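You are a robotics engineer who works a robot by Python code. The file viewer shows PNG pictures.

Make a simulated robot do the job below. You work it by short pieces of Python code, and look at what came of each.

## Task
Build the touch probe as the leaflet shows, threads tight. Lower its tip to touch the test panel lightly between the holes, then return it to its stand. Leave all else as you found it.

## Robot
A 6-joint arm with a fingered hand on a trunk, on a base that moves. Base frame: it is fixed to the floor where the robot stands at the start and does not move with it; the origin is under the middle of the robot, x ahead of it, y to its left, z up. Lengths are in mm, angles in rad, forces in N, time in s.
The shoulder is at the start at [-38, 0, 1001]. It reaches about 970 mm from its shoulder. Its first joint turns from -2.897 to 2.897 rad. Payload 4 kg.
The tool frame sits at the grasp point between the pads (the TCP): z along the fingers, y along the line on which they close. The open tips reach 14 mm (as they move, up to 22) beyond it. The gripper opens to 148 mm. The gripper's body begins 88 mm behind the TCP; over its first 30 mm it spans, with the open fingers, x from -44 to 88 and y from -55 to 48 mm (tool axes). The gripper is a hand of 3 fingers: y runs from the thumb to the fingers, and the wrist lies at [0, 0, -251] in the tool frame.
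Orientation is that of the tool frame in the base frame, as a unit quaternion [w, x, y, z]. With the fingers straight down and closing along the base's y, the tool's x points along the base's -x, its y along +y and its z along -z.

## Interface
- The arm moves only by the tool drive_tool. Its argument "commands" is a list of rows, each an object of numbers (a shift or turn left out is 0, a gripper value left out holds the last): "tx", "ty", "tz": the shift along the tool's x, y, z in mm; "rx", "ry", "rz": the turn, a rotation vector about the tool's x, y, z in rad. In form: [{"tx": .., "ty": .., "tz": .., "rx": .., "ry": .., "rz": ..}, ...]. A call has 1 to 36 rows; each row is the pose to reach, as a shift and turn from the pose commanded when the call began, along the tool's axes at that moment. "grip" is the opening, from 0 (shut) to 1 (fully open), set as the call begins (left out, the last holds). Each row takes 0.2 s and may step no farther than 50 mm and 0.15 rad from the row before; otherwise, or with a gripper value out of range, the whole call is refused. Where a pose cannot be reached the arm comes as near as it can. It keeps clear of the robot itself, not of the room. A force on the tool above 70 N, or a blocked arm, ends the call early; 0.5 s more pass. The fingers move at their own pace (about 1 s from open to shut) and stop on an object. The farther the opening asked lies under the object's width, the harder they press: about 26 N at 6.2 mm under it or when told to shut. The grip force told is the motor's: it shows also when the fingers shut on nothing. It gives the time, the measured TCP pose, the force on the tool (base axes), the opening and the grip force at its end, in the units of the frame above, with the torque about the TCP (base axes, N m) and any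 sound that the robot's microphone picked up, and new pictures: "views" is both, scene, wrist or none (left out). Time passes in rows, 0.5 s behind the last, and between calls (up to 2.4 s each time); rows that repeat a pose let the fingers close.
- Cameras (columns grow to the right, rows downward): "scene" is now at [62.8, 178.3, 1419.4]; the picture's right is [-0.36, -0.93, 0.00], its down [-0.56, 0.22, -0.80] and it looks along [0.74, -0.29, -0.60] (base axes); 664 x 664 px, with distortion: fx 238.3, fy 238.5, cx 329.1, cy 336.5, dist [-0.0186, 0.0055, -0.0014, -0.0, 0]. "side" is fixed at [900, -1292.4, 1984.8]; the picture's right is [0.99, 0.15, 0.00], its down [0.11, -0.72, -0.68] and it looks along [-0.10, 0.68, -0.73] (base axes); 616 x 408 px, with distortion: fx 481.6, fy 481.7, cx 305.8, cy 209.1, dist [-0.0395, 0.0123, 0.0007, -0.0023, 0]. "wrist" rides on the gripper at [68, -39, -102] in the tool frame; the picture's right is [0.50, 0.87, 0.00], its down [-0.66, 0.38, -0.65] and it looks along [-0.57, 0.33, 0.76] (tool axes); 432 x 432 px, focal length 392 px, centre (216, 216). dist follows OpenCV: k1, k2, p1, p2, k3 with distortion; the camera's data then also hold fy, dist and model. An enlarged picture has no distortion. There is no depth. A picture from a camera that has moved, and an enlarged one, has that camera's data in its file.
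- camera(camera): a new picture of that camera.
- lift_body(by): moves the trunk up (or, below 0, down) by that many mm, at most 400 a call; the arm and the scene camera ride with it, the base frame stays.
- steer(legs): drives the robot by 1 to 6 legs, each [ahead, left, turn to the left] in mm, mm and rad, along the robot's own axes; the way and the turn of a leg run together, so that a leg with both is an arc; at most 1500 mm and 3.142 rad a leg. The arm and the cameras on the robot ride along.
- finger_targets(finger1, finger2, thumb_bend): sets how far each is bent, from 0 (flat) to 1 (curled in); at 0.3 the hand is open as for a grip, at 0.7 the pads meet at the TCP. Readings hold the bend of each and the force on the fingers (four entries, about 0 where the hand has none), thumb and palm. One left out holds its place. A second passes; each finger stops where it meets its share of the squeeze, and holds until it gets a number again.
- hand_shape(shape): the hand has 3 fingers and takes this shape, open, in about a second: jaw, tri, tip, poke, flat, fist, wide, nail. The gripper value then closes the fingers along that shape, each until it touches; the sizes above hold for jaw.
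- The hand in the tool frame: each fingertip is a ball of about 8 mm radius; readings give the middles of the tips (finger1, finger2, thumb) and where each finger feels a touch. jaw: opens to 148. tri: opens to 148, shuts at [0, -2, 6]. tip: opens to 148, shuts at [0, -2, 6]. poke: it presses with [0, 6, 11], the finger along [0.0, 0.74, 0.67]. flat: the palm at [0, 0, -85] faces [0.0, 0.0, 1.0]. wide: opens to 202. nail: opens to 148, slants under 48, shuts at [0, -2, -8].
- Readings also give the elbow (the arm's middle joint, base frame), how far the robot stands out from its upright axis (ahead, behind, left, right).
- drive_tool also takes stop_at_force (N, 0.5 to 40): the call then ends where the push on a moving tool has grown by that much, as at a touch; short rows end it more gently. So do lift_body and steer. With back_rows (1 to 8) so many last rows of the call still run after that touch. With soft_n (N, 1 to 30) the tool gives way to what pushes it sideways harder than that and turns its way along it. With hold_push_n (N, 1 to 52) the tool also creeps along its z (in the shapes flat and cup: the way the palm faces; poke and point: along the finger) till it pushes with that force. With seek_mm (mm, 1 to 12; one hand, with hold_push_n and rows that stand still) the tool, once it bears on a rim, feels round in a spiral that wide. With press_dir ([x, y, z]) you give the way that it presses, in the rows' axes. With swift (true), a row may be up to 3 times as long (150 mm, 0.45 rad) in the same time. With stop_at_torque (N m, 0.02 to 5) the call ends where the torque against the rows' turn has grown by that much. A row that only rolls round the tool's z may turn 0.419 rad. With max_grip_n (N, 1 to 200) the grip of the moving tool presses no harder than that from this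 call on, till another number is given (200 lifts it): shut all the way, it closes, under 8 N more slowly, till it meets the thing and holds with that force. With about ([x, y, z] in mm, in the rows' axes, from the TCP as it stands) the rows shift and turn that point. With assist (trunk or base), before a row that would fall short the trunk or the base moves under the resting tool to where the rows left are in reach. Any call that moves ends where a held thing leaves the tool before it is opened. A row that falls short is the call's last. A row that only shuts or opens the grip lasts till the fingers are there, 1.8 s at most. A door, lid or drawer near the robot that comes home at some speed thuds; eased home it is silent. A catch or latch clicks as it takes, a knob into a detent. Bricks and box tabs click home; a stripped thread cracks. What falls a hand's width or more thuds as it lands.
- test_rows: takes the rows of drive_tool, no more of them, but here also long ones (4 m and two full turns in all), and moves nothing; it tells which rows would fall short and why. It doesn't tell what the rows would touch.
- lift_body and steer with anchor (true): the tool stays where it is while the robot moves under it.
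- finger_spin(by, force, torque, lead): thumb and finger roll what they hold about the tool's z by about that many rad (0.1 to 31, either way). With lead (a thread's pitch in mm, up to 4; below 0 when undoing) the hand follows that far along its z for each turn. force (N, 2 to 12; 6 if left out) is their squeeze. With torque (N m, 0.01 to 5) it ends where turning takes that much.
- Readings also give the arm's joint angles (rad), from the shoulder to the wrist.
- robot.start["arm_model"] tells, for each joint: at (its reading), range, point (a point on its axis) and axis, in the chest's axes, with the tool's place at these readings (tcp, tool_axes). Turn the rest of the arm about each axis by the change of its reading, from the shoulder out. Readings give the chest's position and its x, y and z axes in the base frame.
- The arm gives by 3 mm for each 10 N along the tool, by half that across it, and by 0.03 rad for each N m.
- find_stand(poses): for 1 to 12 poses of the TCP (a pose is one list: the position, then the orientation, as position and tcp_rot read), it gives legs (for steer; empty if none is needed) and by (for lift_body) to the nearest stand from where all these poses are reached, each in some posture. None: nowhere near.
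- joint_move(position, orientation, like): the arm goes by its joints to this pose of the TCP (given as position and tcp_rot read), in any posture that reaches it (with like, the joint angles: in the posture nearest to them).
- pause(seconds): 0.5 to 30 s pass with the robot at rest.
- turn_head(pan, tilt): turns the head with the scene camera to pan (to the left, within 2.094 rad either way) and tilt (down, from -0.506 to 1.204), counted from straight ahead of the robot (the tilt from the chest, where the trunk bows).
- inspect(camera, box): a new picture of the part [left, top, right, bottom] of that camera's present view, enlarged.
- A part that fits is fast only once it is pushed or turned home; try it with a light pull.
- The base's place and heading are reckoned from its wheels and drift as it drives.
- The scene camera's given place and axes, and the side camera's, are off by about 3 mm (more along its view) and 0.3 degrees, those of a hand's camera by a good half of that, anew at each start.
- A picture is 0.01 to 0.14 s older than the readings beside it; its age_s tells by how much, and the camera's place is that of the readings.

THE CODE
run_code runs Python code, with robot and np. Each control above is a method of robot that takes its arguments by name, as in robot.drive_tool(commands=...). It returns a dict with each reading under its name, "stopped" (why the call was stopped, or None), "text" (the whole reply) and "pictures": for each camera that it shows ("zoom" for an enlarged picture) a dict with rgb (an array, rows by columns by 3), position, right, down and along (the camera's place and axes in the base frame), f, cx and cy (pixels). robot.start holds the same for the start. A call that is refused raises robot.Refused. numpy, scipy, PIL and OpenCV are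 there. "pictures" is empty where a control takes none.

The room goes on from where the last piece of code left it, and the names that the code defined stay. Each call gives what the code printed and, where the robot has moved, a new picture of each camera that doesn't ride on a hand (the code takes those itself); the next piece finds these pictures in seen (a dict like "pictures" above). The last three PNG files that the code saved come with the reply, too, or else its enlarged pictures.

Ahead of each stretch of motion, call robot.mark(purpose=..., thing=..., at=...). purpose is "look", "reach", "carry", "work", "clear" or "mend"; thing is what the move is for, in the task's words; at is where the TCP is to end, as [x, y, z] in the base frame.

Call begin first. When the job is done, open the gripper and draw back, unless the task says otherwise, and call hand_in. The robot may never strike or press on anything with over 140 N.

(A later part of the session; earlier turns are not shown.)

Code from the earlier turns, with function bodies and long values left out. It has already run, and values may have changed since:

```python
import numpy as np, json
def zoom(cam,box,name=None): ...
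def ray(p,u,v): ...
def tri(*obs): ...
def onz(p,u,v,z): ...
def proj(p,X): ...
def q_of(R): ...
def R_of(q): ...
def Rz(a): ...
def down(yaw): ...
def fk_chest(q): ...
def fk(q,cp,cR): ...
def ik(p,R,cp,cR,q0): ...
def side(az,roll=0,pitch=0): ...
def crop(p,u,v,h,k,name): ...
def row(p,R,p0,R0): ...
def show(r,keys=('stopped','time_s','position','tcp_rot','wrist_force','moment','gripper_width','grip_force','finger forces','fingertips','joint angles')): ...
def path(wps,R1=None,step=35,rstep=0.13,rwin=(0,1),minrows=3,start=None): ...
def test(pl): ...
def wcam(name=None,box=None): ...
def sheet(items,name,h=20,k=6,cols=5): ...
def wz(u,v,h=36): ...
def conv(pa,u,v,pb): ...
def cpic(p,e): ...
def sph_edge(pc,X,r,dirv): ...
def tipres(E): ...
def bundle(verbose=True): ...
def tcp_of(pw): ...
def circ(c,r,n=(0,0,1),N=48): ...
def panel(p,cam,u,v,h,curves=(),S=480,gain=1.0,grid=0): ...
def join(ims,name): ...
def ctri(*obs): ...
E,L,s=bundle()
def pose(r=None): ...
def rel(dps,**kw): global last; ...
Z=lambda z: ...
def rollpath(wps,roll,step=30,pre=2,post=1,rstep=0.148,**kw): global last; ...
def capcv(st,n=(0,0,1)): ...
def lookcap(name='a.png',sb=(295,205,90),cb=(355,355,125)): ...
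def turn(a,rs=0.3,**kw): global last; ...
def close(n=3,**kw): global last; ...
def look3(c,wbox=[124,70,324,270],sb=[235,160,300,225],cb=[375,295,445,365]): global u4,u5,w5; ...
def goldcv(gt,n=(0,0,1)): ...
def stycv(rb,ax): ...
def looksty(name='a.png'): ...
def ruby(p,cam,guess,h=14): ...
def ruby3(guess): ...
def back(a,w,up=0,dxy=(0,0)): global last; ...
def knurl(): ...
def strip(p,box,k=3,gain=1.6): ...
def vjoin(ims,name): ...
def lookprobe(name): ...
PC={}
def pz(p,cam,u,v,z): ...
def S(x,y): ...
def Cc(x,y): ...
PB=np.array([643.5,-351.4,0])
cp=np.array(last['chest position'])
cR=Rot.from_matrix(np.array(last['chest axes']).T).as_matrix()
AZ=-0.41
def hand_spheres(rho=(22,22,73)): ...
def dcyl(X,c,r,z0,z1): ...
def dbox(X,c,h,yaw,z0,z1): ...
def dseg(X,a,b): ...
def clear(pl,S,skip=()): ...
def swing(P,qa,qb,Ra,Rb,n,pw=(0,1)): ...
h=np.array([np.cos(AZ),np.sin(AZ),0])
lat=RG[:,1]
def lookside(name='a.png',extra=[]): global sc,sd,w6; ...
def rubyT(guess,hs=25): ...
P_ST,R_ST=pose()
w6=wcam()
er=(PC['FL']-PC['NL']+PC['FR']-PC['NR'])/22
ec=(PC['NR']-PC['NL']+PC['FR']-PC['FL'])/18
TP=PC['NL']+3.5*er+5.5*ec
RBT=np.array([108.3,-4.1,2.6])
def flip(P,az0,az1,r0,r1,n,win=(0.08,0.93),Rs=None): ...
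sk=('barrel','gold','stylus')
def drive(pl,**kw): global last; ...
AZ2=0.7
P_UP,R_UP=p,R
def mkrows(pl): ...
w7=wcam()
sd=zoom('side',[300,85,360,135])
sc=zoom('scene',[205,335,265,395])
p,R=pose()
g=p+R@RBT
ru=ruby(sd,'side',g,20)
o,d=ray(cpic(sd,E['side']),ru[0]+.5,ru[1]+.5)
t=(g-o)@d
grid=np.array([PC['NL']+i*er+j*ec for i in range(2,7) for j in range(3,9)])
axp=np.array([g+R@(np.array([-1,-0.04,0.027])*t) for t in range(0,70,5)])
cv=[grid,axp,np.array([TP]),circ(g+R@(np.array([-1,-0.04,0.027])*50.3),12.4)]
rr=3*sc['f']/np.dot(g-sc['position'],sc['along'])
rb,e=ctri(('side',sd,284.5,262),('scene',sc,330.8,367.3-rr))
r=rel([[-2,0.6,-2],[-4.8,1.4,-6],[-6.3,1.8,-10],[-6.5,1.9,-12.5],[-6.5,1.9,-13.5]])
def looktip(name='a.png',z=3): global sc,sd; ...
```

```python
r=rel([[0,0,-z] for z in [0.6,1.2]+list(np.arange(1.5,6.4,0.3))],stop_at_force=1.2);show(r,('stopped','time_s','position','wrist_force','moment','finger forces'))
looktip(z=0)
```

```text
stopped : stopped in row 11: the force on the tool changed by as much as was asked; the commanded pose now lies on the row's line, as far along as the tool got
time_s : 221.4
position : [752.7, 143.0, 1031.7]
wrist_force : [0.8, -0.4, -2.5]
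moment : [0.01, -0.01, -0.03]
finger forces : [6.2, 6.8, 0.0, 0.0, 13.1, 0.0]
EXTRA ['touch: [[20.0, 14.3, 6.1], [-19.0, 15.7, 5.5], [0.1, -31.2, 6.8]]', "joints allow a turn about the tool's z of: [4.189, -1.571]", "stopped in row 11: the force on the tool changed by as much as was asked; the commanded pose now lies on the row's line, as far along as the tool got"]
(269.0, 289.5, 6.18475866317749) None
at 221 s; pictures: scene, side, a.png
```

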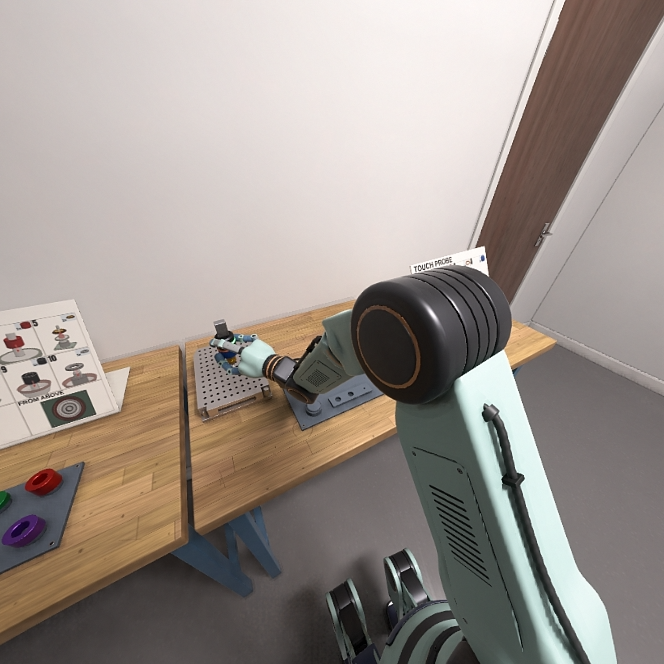

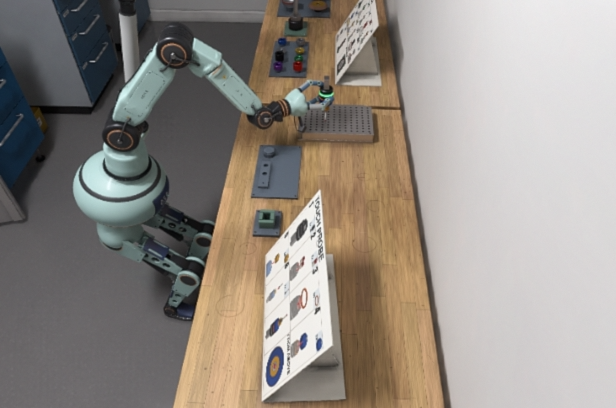

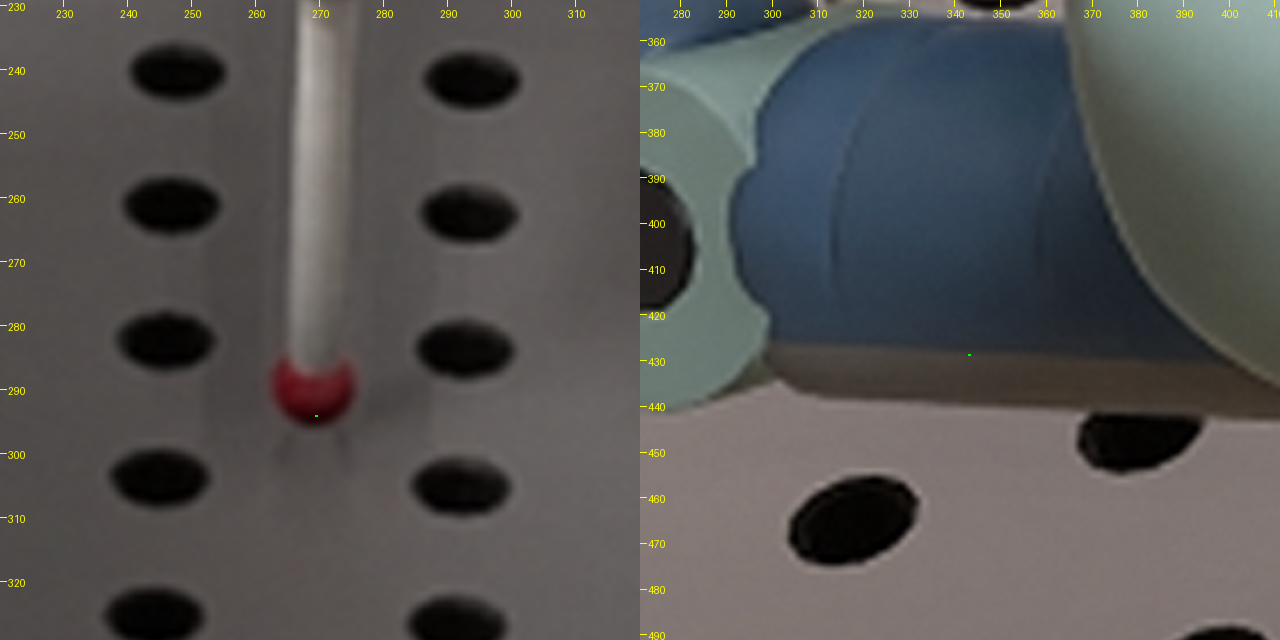

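```python
zoom('side',[295,70,365,135],'b.png')
p,R=pose()
PR=P_UP+Z(1)
P=[p,p+[0,0,14],p+[-3,-16,42],[738,20,1085],[690,-200,1072],PR+[3,12,30],PR]
pl=flip(P,AZ2,AZ,-np.pi,0,35,win=(0.12,0.94),Rs=R)
PS=[(np.array([108.7,-8.8,6.6]),3),(np.array([70.,-8,6]),7),(np.array([48.,-8,6]),15),(np.array([15.,-8,6]),28),(np.array([-15.,-8,6]),27),(np.array([-60.,-8,6]),16)]
c1=clear(pl,hand_spheres((28,28,38)),sk);c2=clear(pl[3:],PS,sk);print(c1,c2)
print('tip z',[round((x+Rr@PS[0][0])[2],1) for x,Rr in pl[:8]])
rows=mkrows(pl);RV=np.array([[d['rx'],d['ry'],d['rz']] for d in rows]);st=np.linalg.norm(np.diff(RV,axis=0),axis=1).max();print(st)
tr=robot.test_rows(commands=rows)['text'];print(tr)
assert 'every row is in reach' in tr and st<0.149 and min(v[0] for v in list(c1.values())+list(c2.values()))>8
robot.mark(purpose='carry',thing='touch probe',at=[float(x) for x in P_ST])
last=robot.drive_tool(commands=rows);show(last)
w8=wcam();sd=zoom('side',[220,150,305,245]);sc=zoom('scene',[365,290,455,385])
p,R=pose();rbU2,e=rubyT(PB+Z(1115),20);print(p,'ruby',rbU2,e,'in tool',R.T@(rbU2-p))
join([panel(sd,'side',325,205,200,[],S=600,grid=40),panel(sc,'scene',335,330,300,[],S=600,grid=50),panel(w8,'wrist',216,216,216,[],S=600)],'a.png')
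```

```text
{'block': (37.5, 34), 'plate': (57.1, 34), 'table': (61.8, 0), 'tray': (39.9, 0), 'panel': (28.4, 0), 'leaflet': (105.5, 34)} {'block': (10.6, 31), 'plate': (37.6, 31), 'table': (47.6, 31), 'tray': (102.8, 7), 'panel': (37.0, 0), 'leaflet': (102.6, 31)}
tip z [np.float64(930.1), np.float64(938.2), np.float64(948.7), np.float64(960.0), np.float64(965.6), np.float64(968.6), np.float64(972.3), np.float64(976.7)]
0.1347453239429191
every row is in reach
fingertips at the last pose, as now bent (base frame): [[635.0, -380.0, 1026.0], [635.0, -381.0, 987.0], [656.0, -328.0, 1006.0]]
stopped : None
time_s : 228.7
position : [636.6, -357.8, 1004.3]
tcp_rot : [0.143, 0.692, -0.143, 0.693]
wrist_force : [0.2, -0.3, -3.4]
moment : [-0.03, 0.01, -0.03]
gripper_width : 44.4
grip_force : 13.1
finger forces : [6.6, 6.1, 0.1, 0.0, 13.7, 0.0]
fingertips : [[18.6, 19.7, 6.6], [-20.0, 19.9, 7.5], [-0.7, -36.4, 5.5]]
joint angles : [0.492, 0.264, 0.0, 2.402, -0.084, -1.279, 1.689]
EXTRA ['touch: [[19.8, 15.6, 5.5], [-20.0, 15.6, 6.9], [0.1, -31.9, 6.4]]', "joints allow a turn about the tool's z of: [1.222, -4.712]"]
[ 637.29 -358.28 1004.55] ruby [ 641.5 -353.  1114.2] [0. 0.] in tool [109.64  -6.61   1.97]
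at 229 s; pictures: scene, side, b.png, a.png
```

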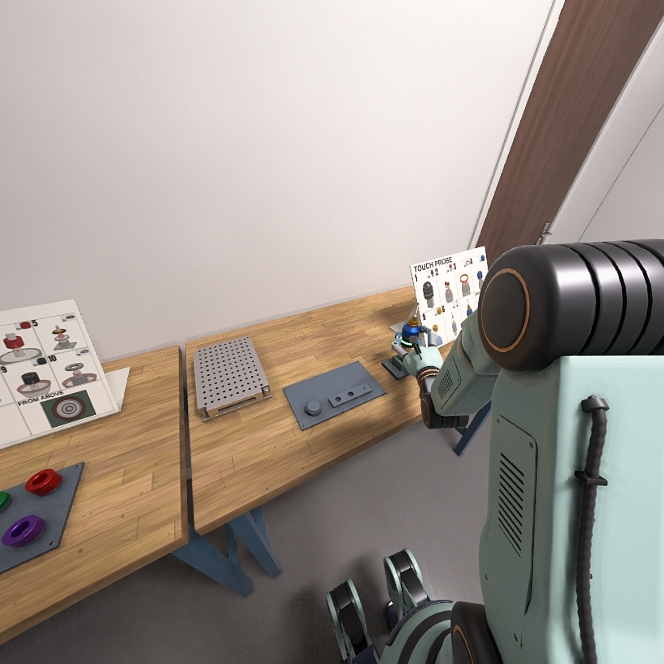

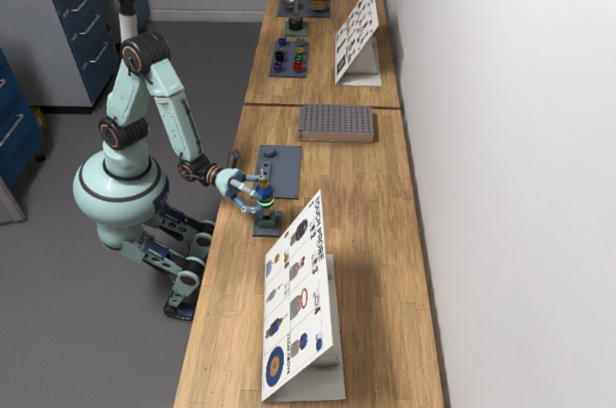

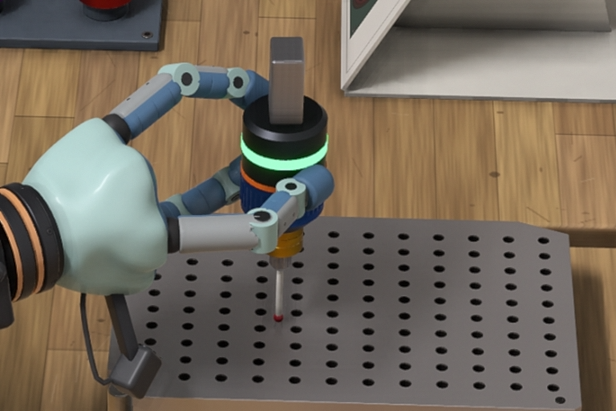

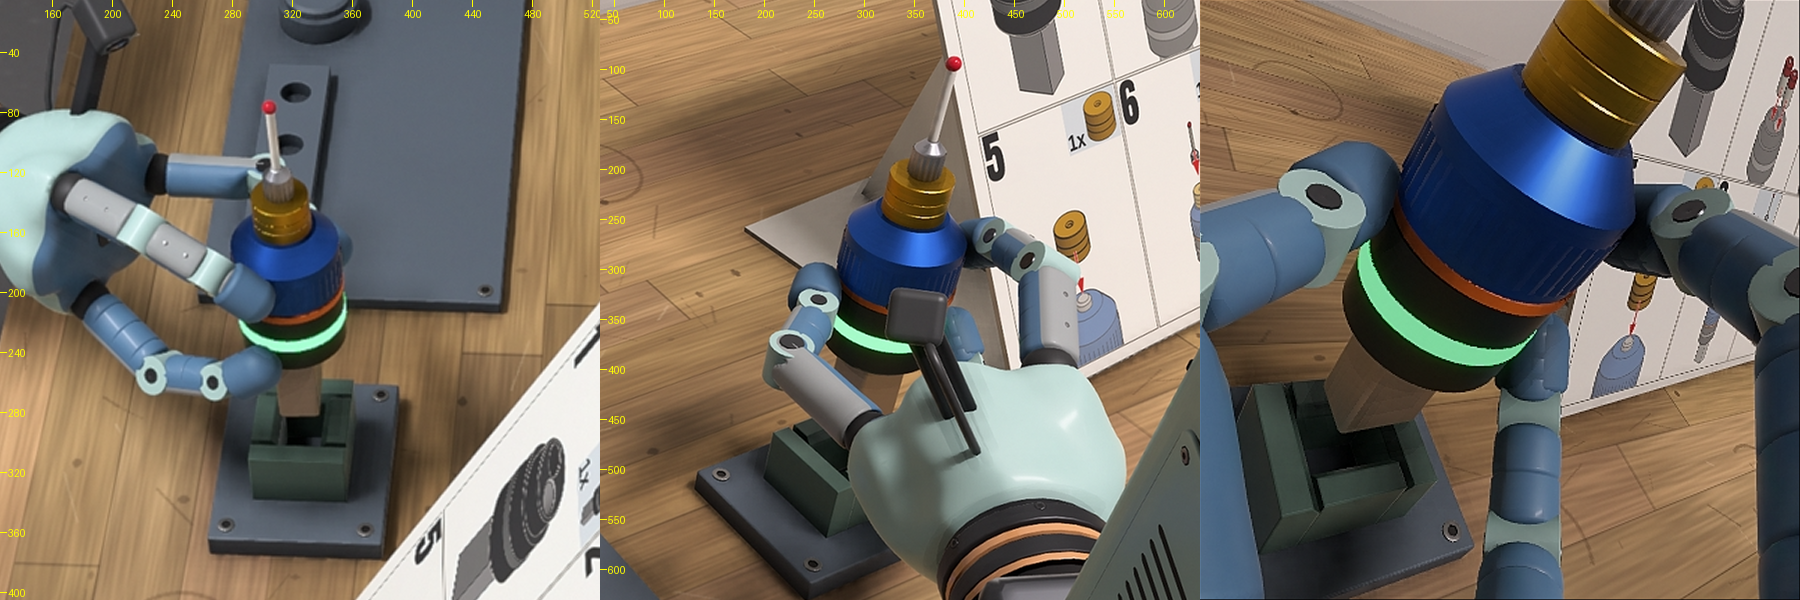

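```python
sd2=zoom('side',[240,185,295,240]);w9=wcam(None,[20,220,220,420])
def sq(c,hw,yaw,n=10):
    cs=[Rz(yaw)@np.array([a*hw,b*hw,0])+c for a,b in ((1,1),(1,-1),(-1,-1),(-1,1),(1,1))]
    return np.array([cs[i]*(1-t)+cs[i+1]*t for i in range(4) for t in np.arange(n)/n])
rc_=np.array([643.9,-351.3,0])
def axis_pt(z,rb=rbU2,c=rc_,zc=1011.3): return np.r_[c[:2]+(rb[:2]-c[:2])*(z-zc)/(rb[2]-zc),z]
cv=[sq(axis_pt(936.9),10,0.098),sq(PB+Z(916.5),11,0.098),circ(axis_pt(979.1),23.3),circ(axis_pt(1035.3),23.3)]
join([panel(sd2,'side',295,215,110,cv,S=700,gain=1.5,grid=20),panel(w9,'wrist',216,216,216,cv,S=700,gain=1.7,grid=40)],'a.png')
join([panel(sd,'side',318,190,125,cv,S=700,gain=1.2),panel(sc,'scene',320,340,170,cv,S=700,gain=1.3)],'b.png')
```

```text
at 229 s; pictures: a.png, b.png
```

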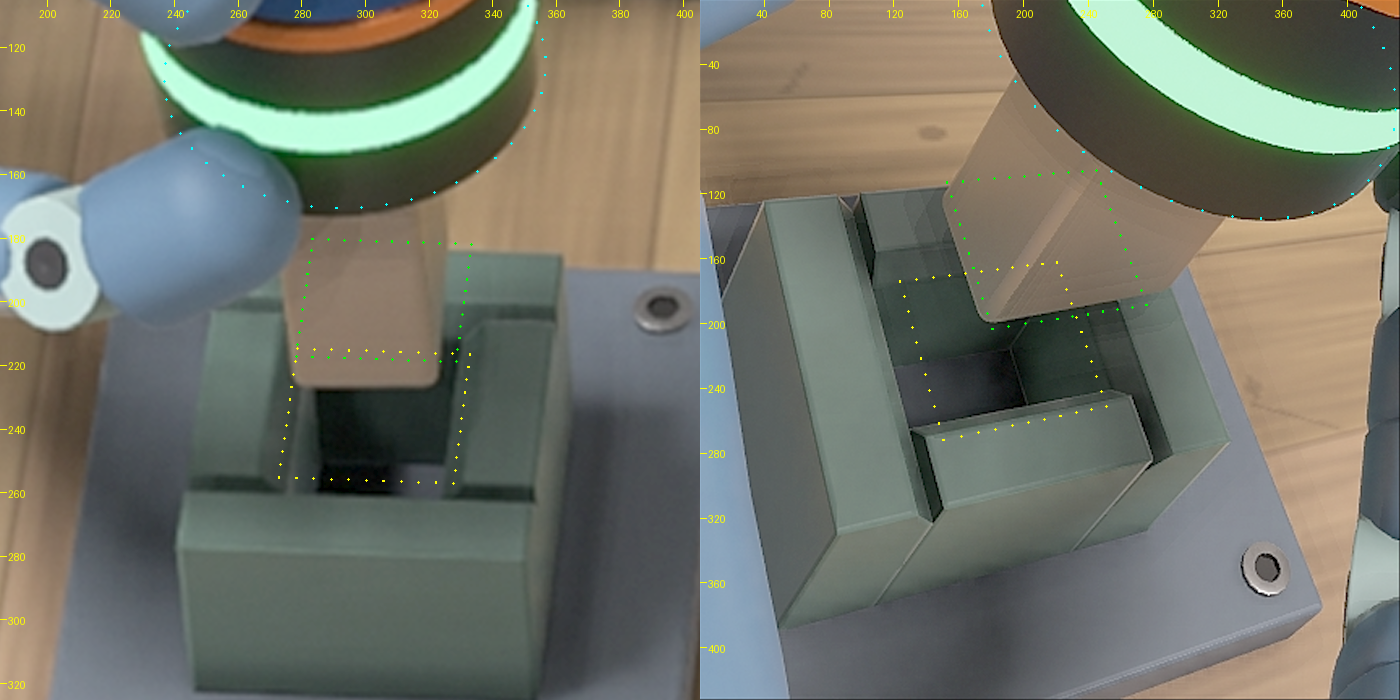

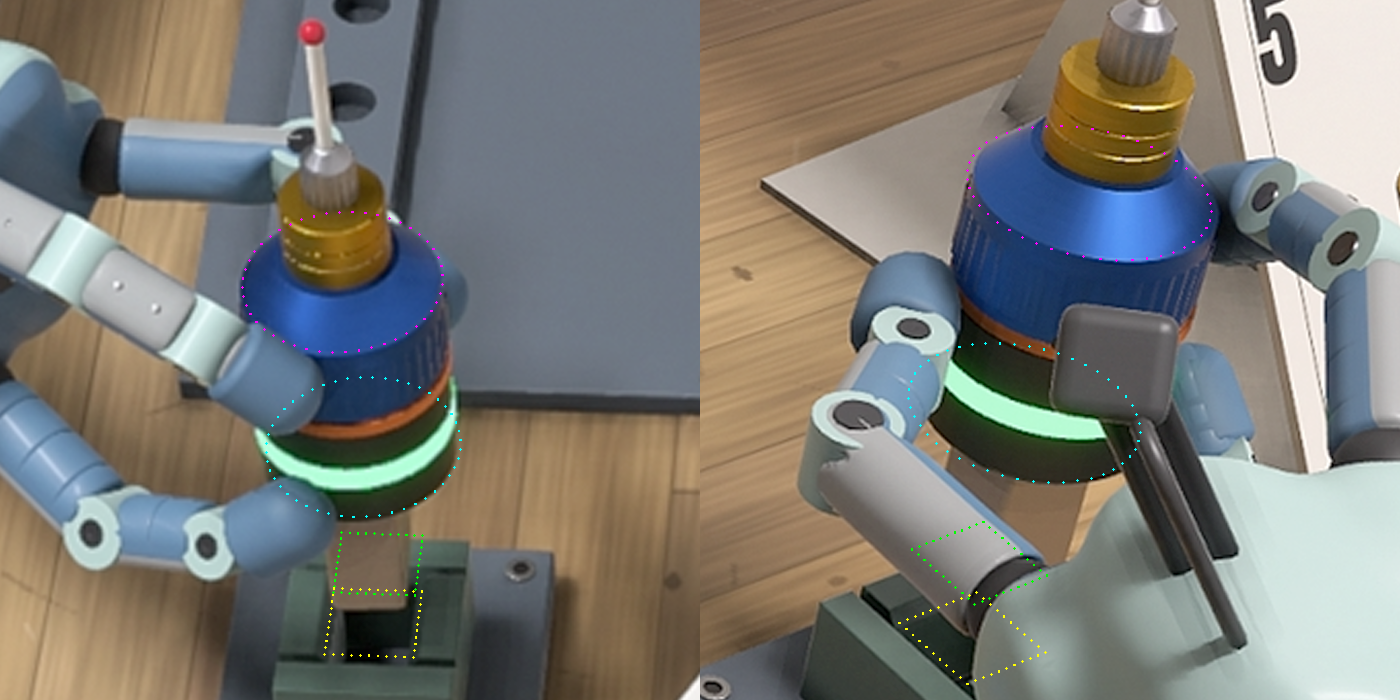

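```python
def Wp(x,y): return (216+(x-700-349.5)*432/700,216+(y-349.5)*432/700)
def Sp(x,y): return (295+(x-349.5)*220/700,215+(y-349.5)*220/700)
bl={k:pz(w9,'wrist',*Wp(*v),919.5) for k,v in dict(NL=(837,533),FL=(766,201),NR=(1229,441)).items()}
bc=(bl['FL']+bl['NR'])/2;print(bl,'block centre',bc,'yaw',np.arctan2(*(bl['FL']-bl['NL'])[[1,0]]),np.arctan2(*(bl['NL']-bl['NR'])[[1,0]])-np.pi/2)
for z in (936.9,938):
    sh={k:pz(w9,'wrist',*Wp(*v),z) for k,v in dict(NL=(987,324),FL=(941,203),NR=(1171,294)).items()}
    c=(sh['FL']+sh['NR'])/2;print(z,sh,'centre',c,'off',c-bc,'size',np.linalg.norm(sh['FL']-sh['NL']),np.linalg.norm(sh['NL']-sh['NR']),'yaw',np.arctan2(*(sh['FL']-sh['NL'])[[1,0]]),np.arctan2(*(sh['NL']-sh['NR'])[[1,0]])-np.pi/2)
a=pz(sd2,'side',*Sp(296,386),936.9);b=pz(sd2,'side',*Sp(440,387),936.9);print('shank near edge',a,b,(a+b)/2)
a=pz(sd2,'side',*Sp(178,546),919.5);b=pz(sd2,'side',*Sp(530,557),919.5);c=pz(sd2,'side',*Sp(562,256),919.5);print('block',a,b,c,(a+c)/2)
```

```text
{'NL': array([ 620.9, -327.2,  919.5]), 'FL': array([ 663.8, -323.4,  919.5]), 'NR': array([ 625.6, -377.8,  919.5])} block centre [ 644.7 -350.6  919.5] yaw 0.08834750956904577 0.09261962101830434
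936.9 {'NL': array([ 635.3, -340.6,  936.9]), 'FL': array([ 651.6, -337.9,  936.9]), 'NR': array([ 638. , -364.7,  936.9])} centre [ 644.8 -351.3  936.9] off [ 0.1 -0.7 17.4] size 16.522106403240553 24.250773183550223 yaw 0.16415365286738973 0.11156796773447475
938 {'NL': array([ 634.7, -340.1,  938. ]), 'FL': array([ 650.9, -337.5,  938. ]), 'NR': array([ 637.4, -364. ,  938. ])} centre [ 644.15 -350.75  938.  ] off [-0.55 -0.15 18.5 ] size 16.407315441594882 24.052026941611356 yaw 0.15913672579869564 0.11249376640015618
shank near edge [ 637.7 -366.   936.9] [ 655.4 -363.6  936.9] [ 646.55 -364.8   936.9 ]
block [ 624.3 -379.1  919.5] [ 668.  -374.7  919.5] [ 662.5 -323.8  919.5] [ 643.4  -351.45  919.5 ]
at 229 s; pictures: none, as the robot has not moved
```

```python
p,R=pose();c=np.array([644.5,-352,p[2]])
pl=[]
for z,w in [(2.5,0.4),(6.5,0.8),(11,1),(14.5,1),(17,1),(19.5,1),(22,1),(25,1),(29,1),(33,1),(37,1),(40,1),(42,1),(43.3,1),(44.3,1),(45.1,1),(45.9,1),(46.6,1)]:
    Y=Rz(-0.025*w);pl.append((c+Y@(p-c)+np.array([-1.1*w,0.8*w,-z]),Y@R))
last=robot.drive_tool(commands=[row(x,Rr,p,R) for x,Rr in pl],stop_at_force=4);show(last,('stopped','position','wrist_force','moment','finger forces','fingertips'))
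lookside();print(rubyT(PB+Z(1069.6)))
```

```text
stopped : stopped in row 18: the force on the tool changed by as much as was asked; the commanded pose now lies on the row's line, as far along as the tool got
position : [635.1, -357.8, 961.5]
wrist_force : [-0.7, 0.2, -1.8]
moment : [-0.02, 0.02, -0.03]
finger forces : [6.3, 6.4, 0.0, 0.0, 13.5, 0.0]
fingertips : [[20.1, 20.4, 6.8], [-19.3, 20.1, 6.9], [-0.7, -36.4, 5.5]]
EXTRA ['touch: [[19.4, 14.8, 6.0], [-18.2, 15.2, 6.2], [0.1, -31.4, 5.8]]', "joints allow a turn about the tool's z of: [1.222, -4.538]", "stopped in row 18: the force on the tool changed by as much as was asked; the commanded pose now lies on the row's line, as far along as the tool got"]
[ 635.89 -358.15  961.67] stand axis in tool [ 0.02 -9.3   4.12]
(array([ 641.6, -352.6, 1069.9]), array([0., 0.]))
at 233 s; pictures: scene, side, a.png
```

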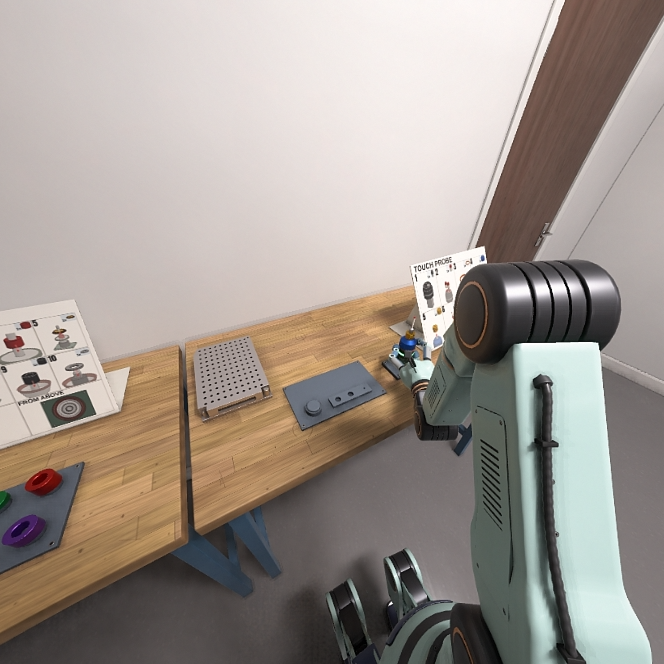

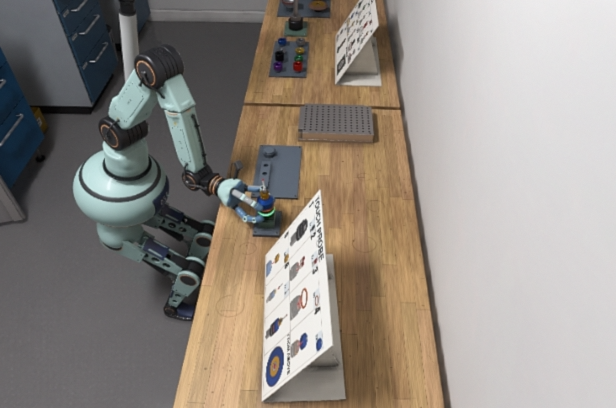

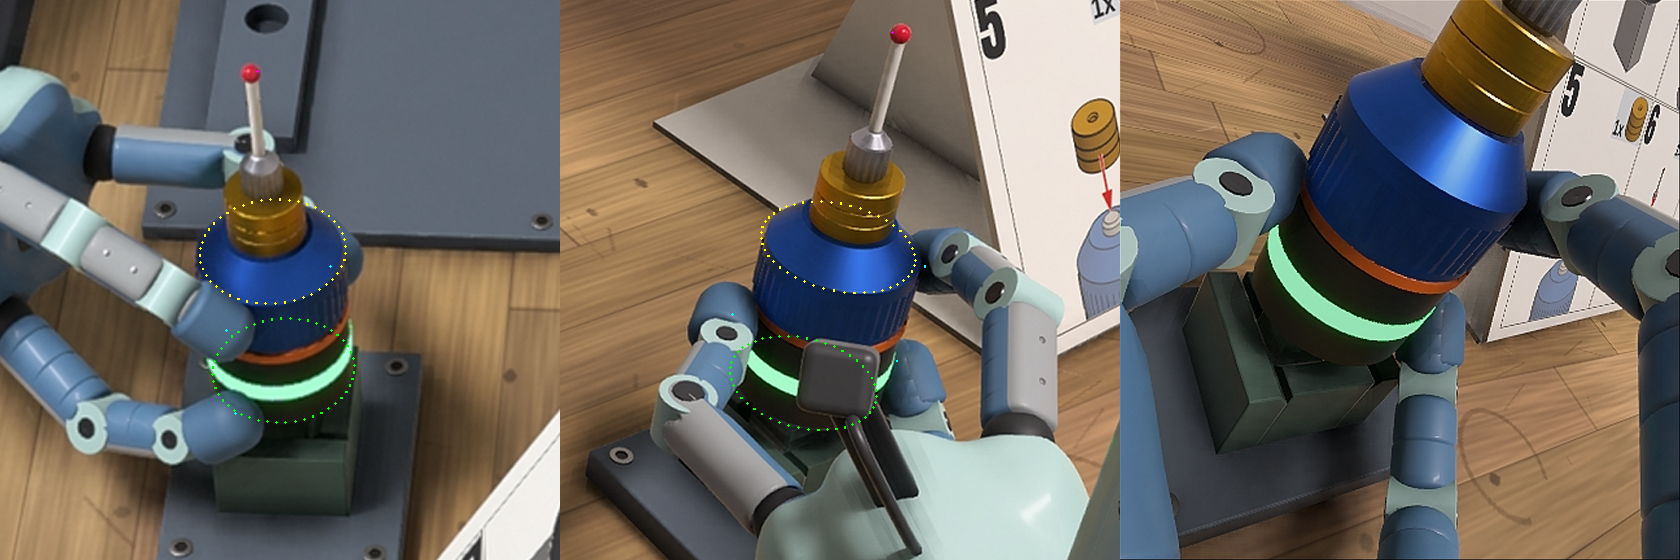

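```python
robot.mark(purpose='clear',thing='touch probe',at=[594,-360,970])
last=robot.drive_tool(commands=[dict(ty=2.0),dict(ty=4.0)]);show(last,('wrist_force','finger forces'))
last=robot.finger_targets(thumb_bend=0.35);show(last,('stopped','wrist_force','finger forces','fingertips'))
T=[(0,3,0),(0.5,8,-1),(1.5,12,-5),(3,14,-14),(5,14.5,-26),(7,14.5,-36)]
last=robot.drive_tool(commands=[dict(tx=float(a),ty=float(b),tz=float(c)) for a,b,c in T]);show(last,('stopped','position','wrist_force','finger forces','fingertips','joint angles'))
lookside();print(rubyT(PB+Z(1069.6)))
```

```text
wrist_force : [0.3, 4.5, -0.5]
finger forces : [6.6, 4.9, 0.1, 0.1, 15.9, 0.0]
EXTRA ['touch: [[20.4, 15.4, 5.7], [-20.4, 12.9, 6.7], [0.0, -32.6, 6.2]]', "joints allow a turn about the tool's z of: [1.222, -4.538]"]
stopped : None
wrist_force : [-0.4, -2.2, 1.5]
finger forces : [0.9, 1.9, 0.1, 0.1, 0.0, 0.0]
fingertips : [[20.3, 12.8, 7.3], [-19.3, 13.9, 5.3], [-0.2, -72.2, 5.5]]
EXTRA ['mean force: [-0.55, -0.99, 0.25]', 'touch: [[19.4, 5.6, 5.7], [-18.7, 6.9, 5.8], -]']
stopped : None
position : [595.6, -359.7, 967.8]
wrist_force : [-0.2, 0.3, 0.1]
finger forces : [0.0, 0.0, 0.0, 0.2, 0.1, 0.1]
fingertips : [[19.2, 11.0, 5.6], [-17.5, 11.9, 5.7], [0.4, -77.3, 5.7]]
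joint angles : [0.531, 0.349, 0.0, 2.506, -0.099, -1.468, 1.681]
EXTRA ["joints allow a turn about the tool's z of: [1.222, -4.538]"]
[ 595.36 -359.3   968.04] stand axis in tool [ -0.11 -27.12  40.55]
(array([ 643.2, -351. , 1069.7]), array([0., 0.]))
at 237 s; pictures: scene, side, a.png
```

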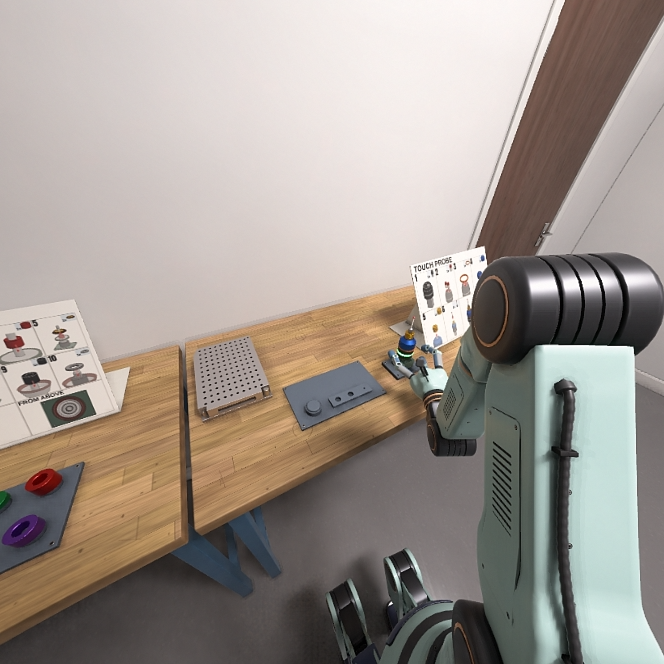

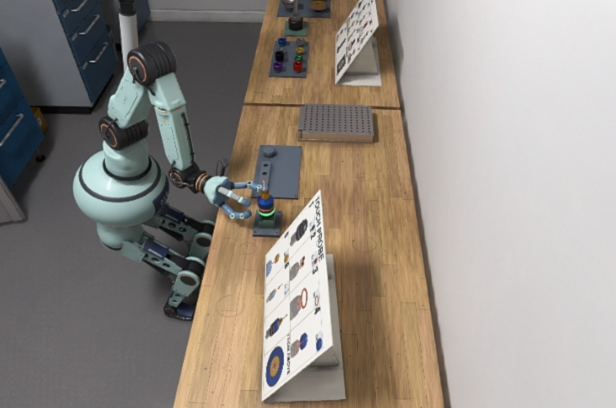

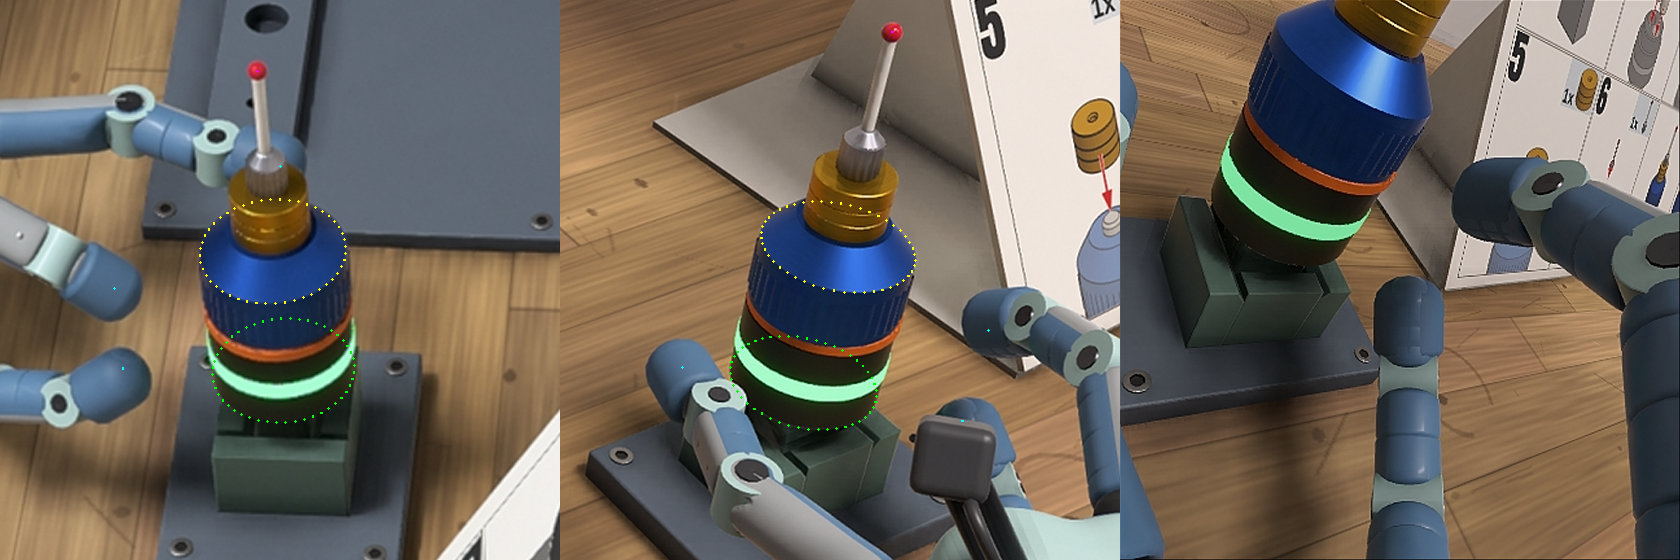

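```python
pn,Rn=pose();qn=np.array(last['joint angles'])
PE=PB+Z(1120)-135*h+27*lat;RE=side(AZ,0,0.5)
qe,e=ik(PE,RE,cp,cR,qn);print(qe,e)
pl,Q=swing([pn,PB+Z(1005)-54*h+27*lat,PB+Z(1065)-90*h+27*lat,PE],qn,qe,Rn,RE,10);print(Q[:,[3,5]].T)
c1=clear(pl[1:],hand_spheres((82,82,82)));print(c1)
rows=mkrows(pl);tr=robot.test_rows(commands=rows)['text'];print(tr)
assert 'every row is in reach' in tr and min(v[0] for v in c1.values())>10
robot.mark(purpose='clear',thing='touch probe',at=[float(x) for x in PE])
last=robot.drive_tool(commands=rows,grip=1.0);show(last)
sd=zoom('side',[220,160,305,245]);sc=zoom('scene',[365,300,450,385])
join([panel(sd,'side',325,215,170,[],S=700),panel(sc,'scene',320,360,270,[],S=700)],'a.png')
zoom('side',[225,90,400,408],'b.png')
```

```text
[ 0.73 -0.49  0.    2.41 -1.47 -0.34  3.  ] 7.235387455419461
[[ 2.52  2.52  2.52  2.51  2.49  2.47  2.45  2.43  2.42  2.41]
 [-1.39 -1.28 -1.17 -1.06 -0.96 -0.88 -0.8  -0.72 -0.6  -0.34]]
{'barrel': (39.5, 0), 'gold': (50.8, 0), 'stylus': (58.5, 0), 'block': (37.1, 0), 'plate': (29.7, 0), 'table': (25.6, 0), 'tray': (93.7, 0), 'panel': (345.4, 0), 'leaflet': (114.6, 0)}
would fall short: row 7, 8, 9, 10 (row 7: the arm would meet the robot's body; short by 5.0 mm and 0.017 rad; another posture of the arm reaches the last pose; with assist the robot looks for a place from which the rows are in reach)
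fingertips at the last pose, as now bent (base frame): [[517.0, -339.0, 1134.0], [500.0, -333.0, 1101.0], [544.0, -255.0, 1117.0]]
Traceback (most recent call last):
  File "code97", line 8, in <module>
    assert 'every row is in reach' in tr and min(v[0] for v in c1.values())>10
           ^^^^^^^^^^^^^^^^^^^^^^^^^^^^^^^^^^^^^^^^^^^^^^^^^^^^^^^^^^^^^^^^^^^
AssertionError
at 237 s; pictures: scene, side
```

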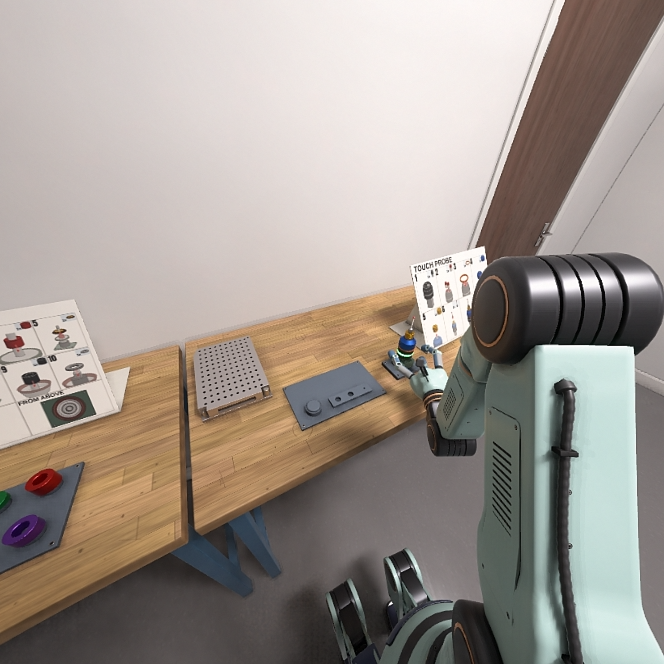

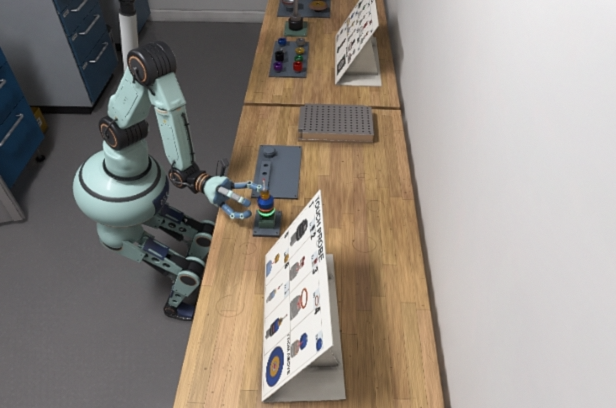

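```python
ok=None
for back_,zz,pit in [(85,1170,0.0),(75,1170,0.0),(65,1190,0.0)]:
    PE=PB+Z(zz)-back_*h+27*lat;RE=side(AZ,0,pit)
    pl=path([PB+Z(1010)-47*h+27*lat,PB+Z(1090)-(30+back_*0.45)*h+27*lat,PE],RE,step=28)
    q=qn.copy();QQ=[]
    for x,Rr in pl: q,e=ik(x,Rr,cp,cR,q);QQ.append(np.r_[q,e])
    QQ=np.array(QQ);c1=clear(pl,hand_spheres((82,82,82)));rows=mkrows(pl);tr=robot.test_rows(commands=rows)['text']
    print(back_,zz,QQ[-1],QQ[:,3].max(),tr.split('\n')[0],min(v[0] for v in c1.values()),clear(pl[-1:],hand_spheres((82,82,82)))['stylus'])
    if 'every row is in reach' in tr and min(v[0] for v in c1.values())>10 and QQ[:,-1].max()<1: ok=rows;break
assert ok
robot.mark(purpose='clear',thing='touch probe',at=[float(x) for x in PE])
last=robot.drive_tool(commands=ok,grip=1.0);show(last)
sd=zoom('side',[220,160,305,245]);sc=zoom('scene',[365,300,450,385])
join([panel(sd,'side',325,215,170,[],S=700),panel(sc,'scene',320,360,270,[],S=700)],'a.png')
zoom('side',[225,90,400,408],'b.png')
```

```text
85 1170 [ 0.66 -0.33  0.    2.49 -0.34 -0.8   1.94  0.  ] 2.5509995952535194 would fall short: row 8, 9, 10 (row 8: the arm would meet the robot's body; short by 7.0 mm and 0.0 rad; the last pose is in reach with the trunk moved by 50.0 mm; with assist the robot looks for a place from which the rows are in reach) 14.5 (90.6, 0)
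75 1170 [ 0.65 -0.31  0.    2.46 -0.33 -0.8   1.93  0.  ] 2.5422159996741556 would fall short: row 9, 10 (row 9: the arm would meet the robot's body; short by 15.0 mm and 0.0 rad; the last pose is in reach with the trunk moved by 50.0 mm; with assist the robot looks for a place from which the rows are in reach) 14.4 (83.5, 0)
65 1190 [ 0.65 -0.32  0.    2.4  -0.35 -0.73  1.96  0.  ] 2.536163328431463 would fall short: row 9, 10, 11 (row 9: the arm would meet the robot's body; short by 9.0 mm and 0.0 rad; the last pose is in reach with the trunk moved by 50.0 mm; with assist the robot looks for a place from which the rows are in reach) 13.9 (84.8, 0)
Traceback (most recent call last):
  File "code98", line 11, in <module>
    assert ok
           ^^
AssertionError
at 237 s; pictures: scene, side
```

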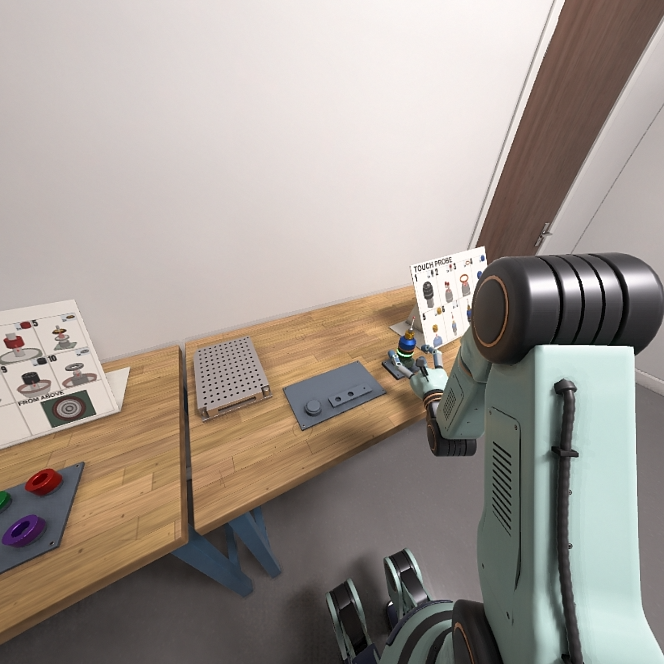

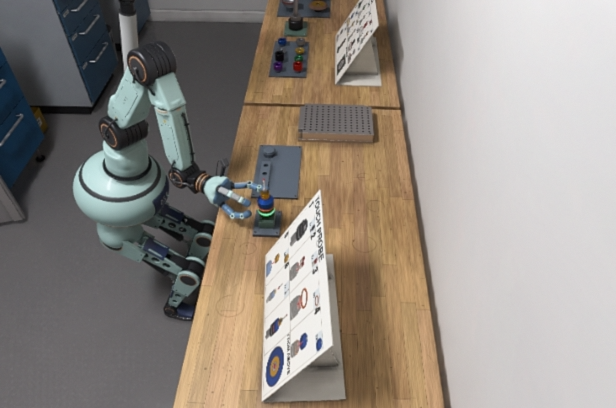

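```python
PE=np.array([615,-120,1110.]);RE=side(0.0,0,0.15)
pl=path([PB+Z(1005)-50*h+27*lat,PB+Z(1060)-62*h+5*lat,[600,-230,1100],PE],RE,step=32,rwin=(0.2,1))
q=qn.copy();QQ=[]
for x,Rr in pl: q,e=ik(x,Rr,cp,cR,q);QQ.append(np.r_[q,e])
QQ=np.array(QQ);c1=clear(pl,hand_spheres((82,82,82)));rows=mkrows(pl);tr=robot.test_rows(commands=rows)['text']
print(QQ[:,[0,1,3,5,7]].T,tr,c1,clear(pl[-1:],hand_spheres((82,82,82))))
assert 'every row is in reach' in tr and min(v[0] for v in c1.values())>10 and QQ[:,-1].max()<1
robot.mark(purpose='clear',thing='touch probe',at=[float(x) for x in PE])
last=robot.drive_tool(commands=rows,grip=1.0);show(last)
sd=zoom('side',[220,160,305,245]);sc=zoom('scene',[365,300,450,385])
join([panel(sd,'side',325,215,170,[],S=700),panel(sc,'scene',320,360,270,[],S=700)],'a.png')
zoom('side',[225,90,400,408],'b.png')
```

```text
[[ 0.54  0.54  0.55  0.54  0.55  0.54  0.5   0.43  0.37  0.3   0.24  0.18  0.13  0.09  0.07]
 [ 0.32  0.26  0.2   0.11  0.02 -0.06 -0.12 -0.18 -0.23 -0.26 -0.28 -0.3  -0.31 -0.31 -0.31]
 [ 2.52  2.53  2.54  2.55  2.55  2.56  2.56  2.56  2.56  2.55  2.55  2.54  2.53  2.52  2.52]
 [-1.45 -1.41 -1.35 -1.27 -1.18 -1.1  -1.02 -0.95 -0.89 -0.84 -0.79 -0.75 -0.72 -0.7  -0.69]
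 [ 0.    0.    0.    0.    0.    0.    0.    0.    0.    0.    0.    0.    0.    0.    0.  ]] every row is in reach
fingertips at the last pose, as now bent (base frame): [[624.0, -132.0, 1128.0], [618.0, -133.0, 1092.0], [621.0, -44.0, 1110.0]] {'barrel': (31.1, 0), 'gold': (42.9, 6), 'stylus': (49.5, 6), 'block': (36.6, 0), 'plate': (20.6, 0), 'table': (13.6, 0), 'tray': (70.8, 0), 'panel': (208.7, 14), 'leaflet': (100.4, 0)} {'barrel': (163.0, 0), 'gold': (171.3, 0), 'stylus': (176.3, 0), 'block': (193.9, 0), 'plate': (193.6, 0), 'table': (145.4, 0), 'tray': (120.4, 0), 'panel': (208.7, 0), 'leaflet': (312.8, 0)}
stopped : None
time_s : 240.1
position : [615.8, -120.8, 1111.1]
tcp_rot : [0.003, 0.759, -0.002, 0.651]
wrist_force : [-1.1, 0.4, 1.0]
moment : [0.02, -0.02, 0.01]
gripper_width : 146.9
grip_force : 0.1
finger forces : [0.0, 0.1, 0.1, 0.0, 0.0, 0.0]
fingertips : [[71.4, 41.3, 5.7], [-71.2, 41.1, 5.8], [0.6, -81.9, 7.0]]
joint angles : [0.061, -0.314, 0.0, 2.517, -0.093, -0.677, 1.644]
EXTRA ["joints allow a turn about the tool's z of: [1.222, -4.538]"]
at 240 s; pictures: scene, side, a.png, b.png
```

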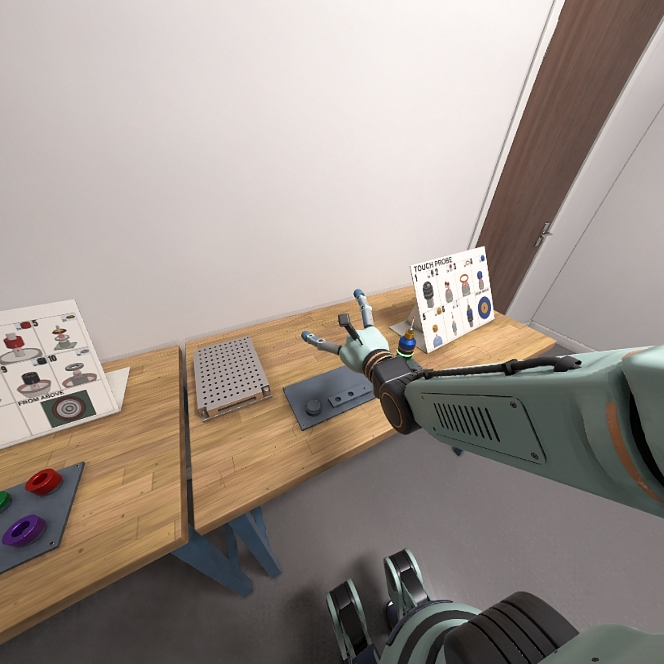

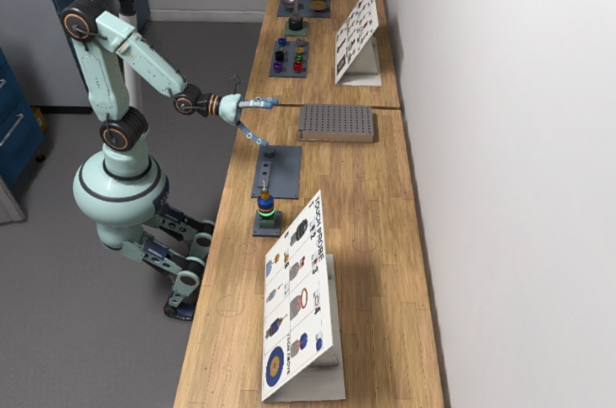

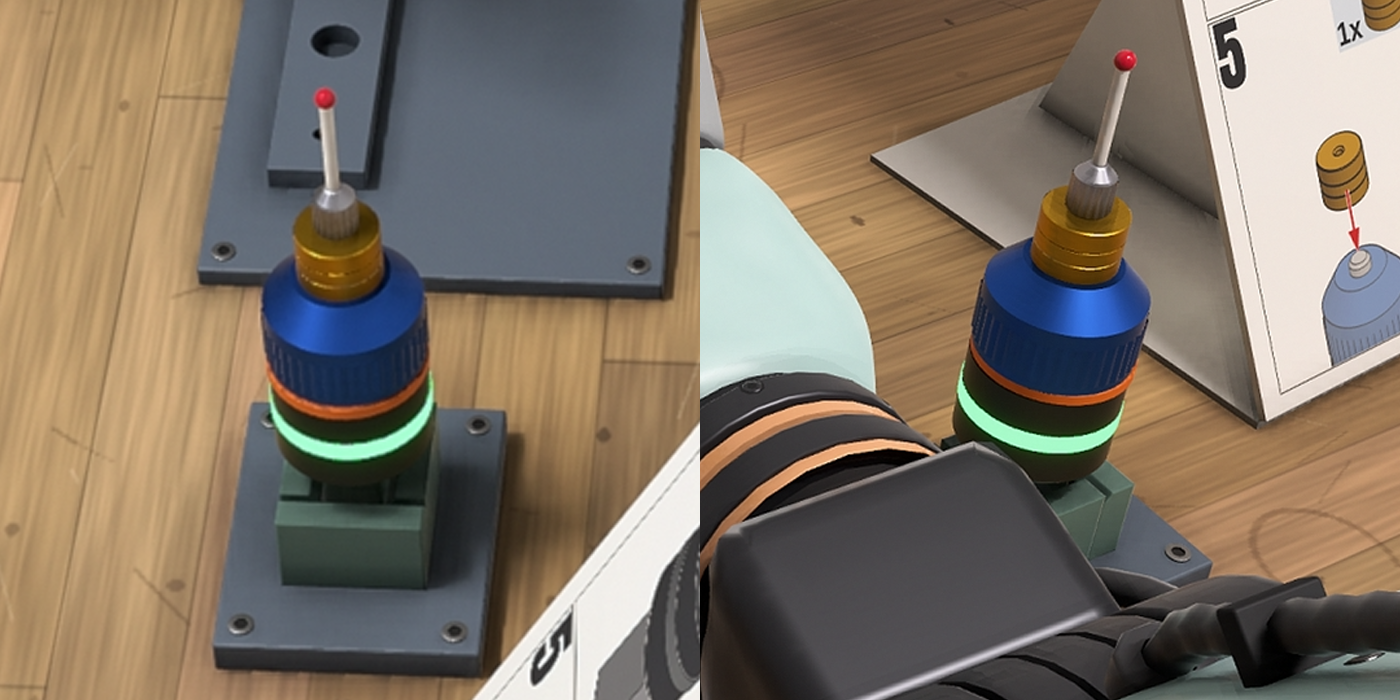

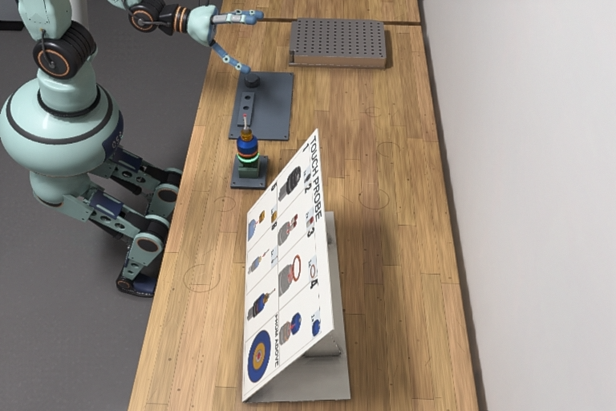

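Request:
hand_in()

```text
Handed in.
```

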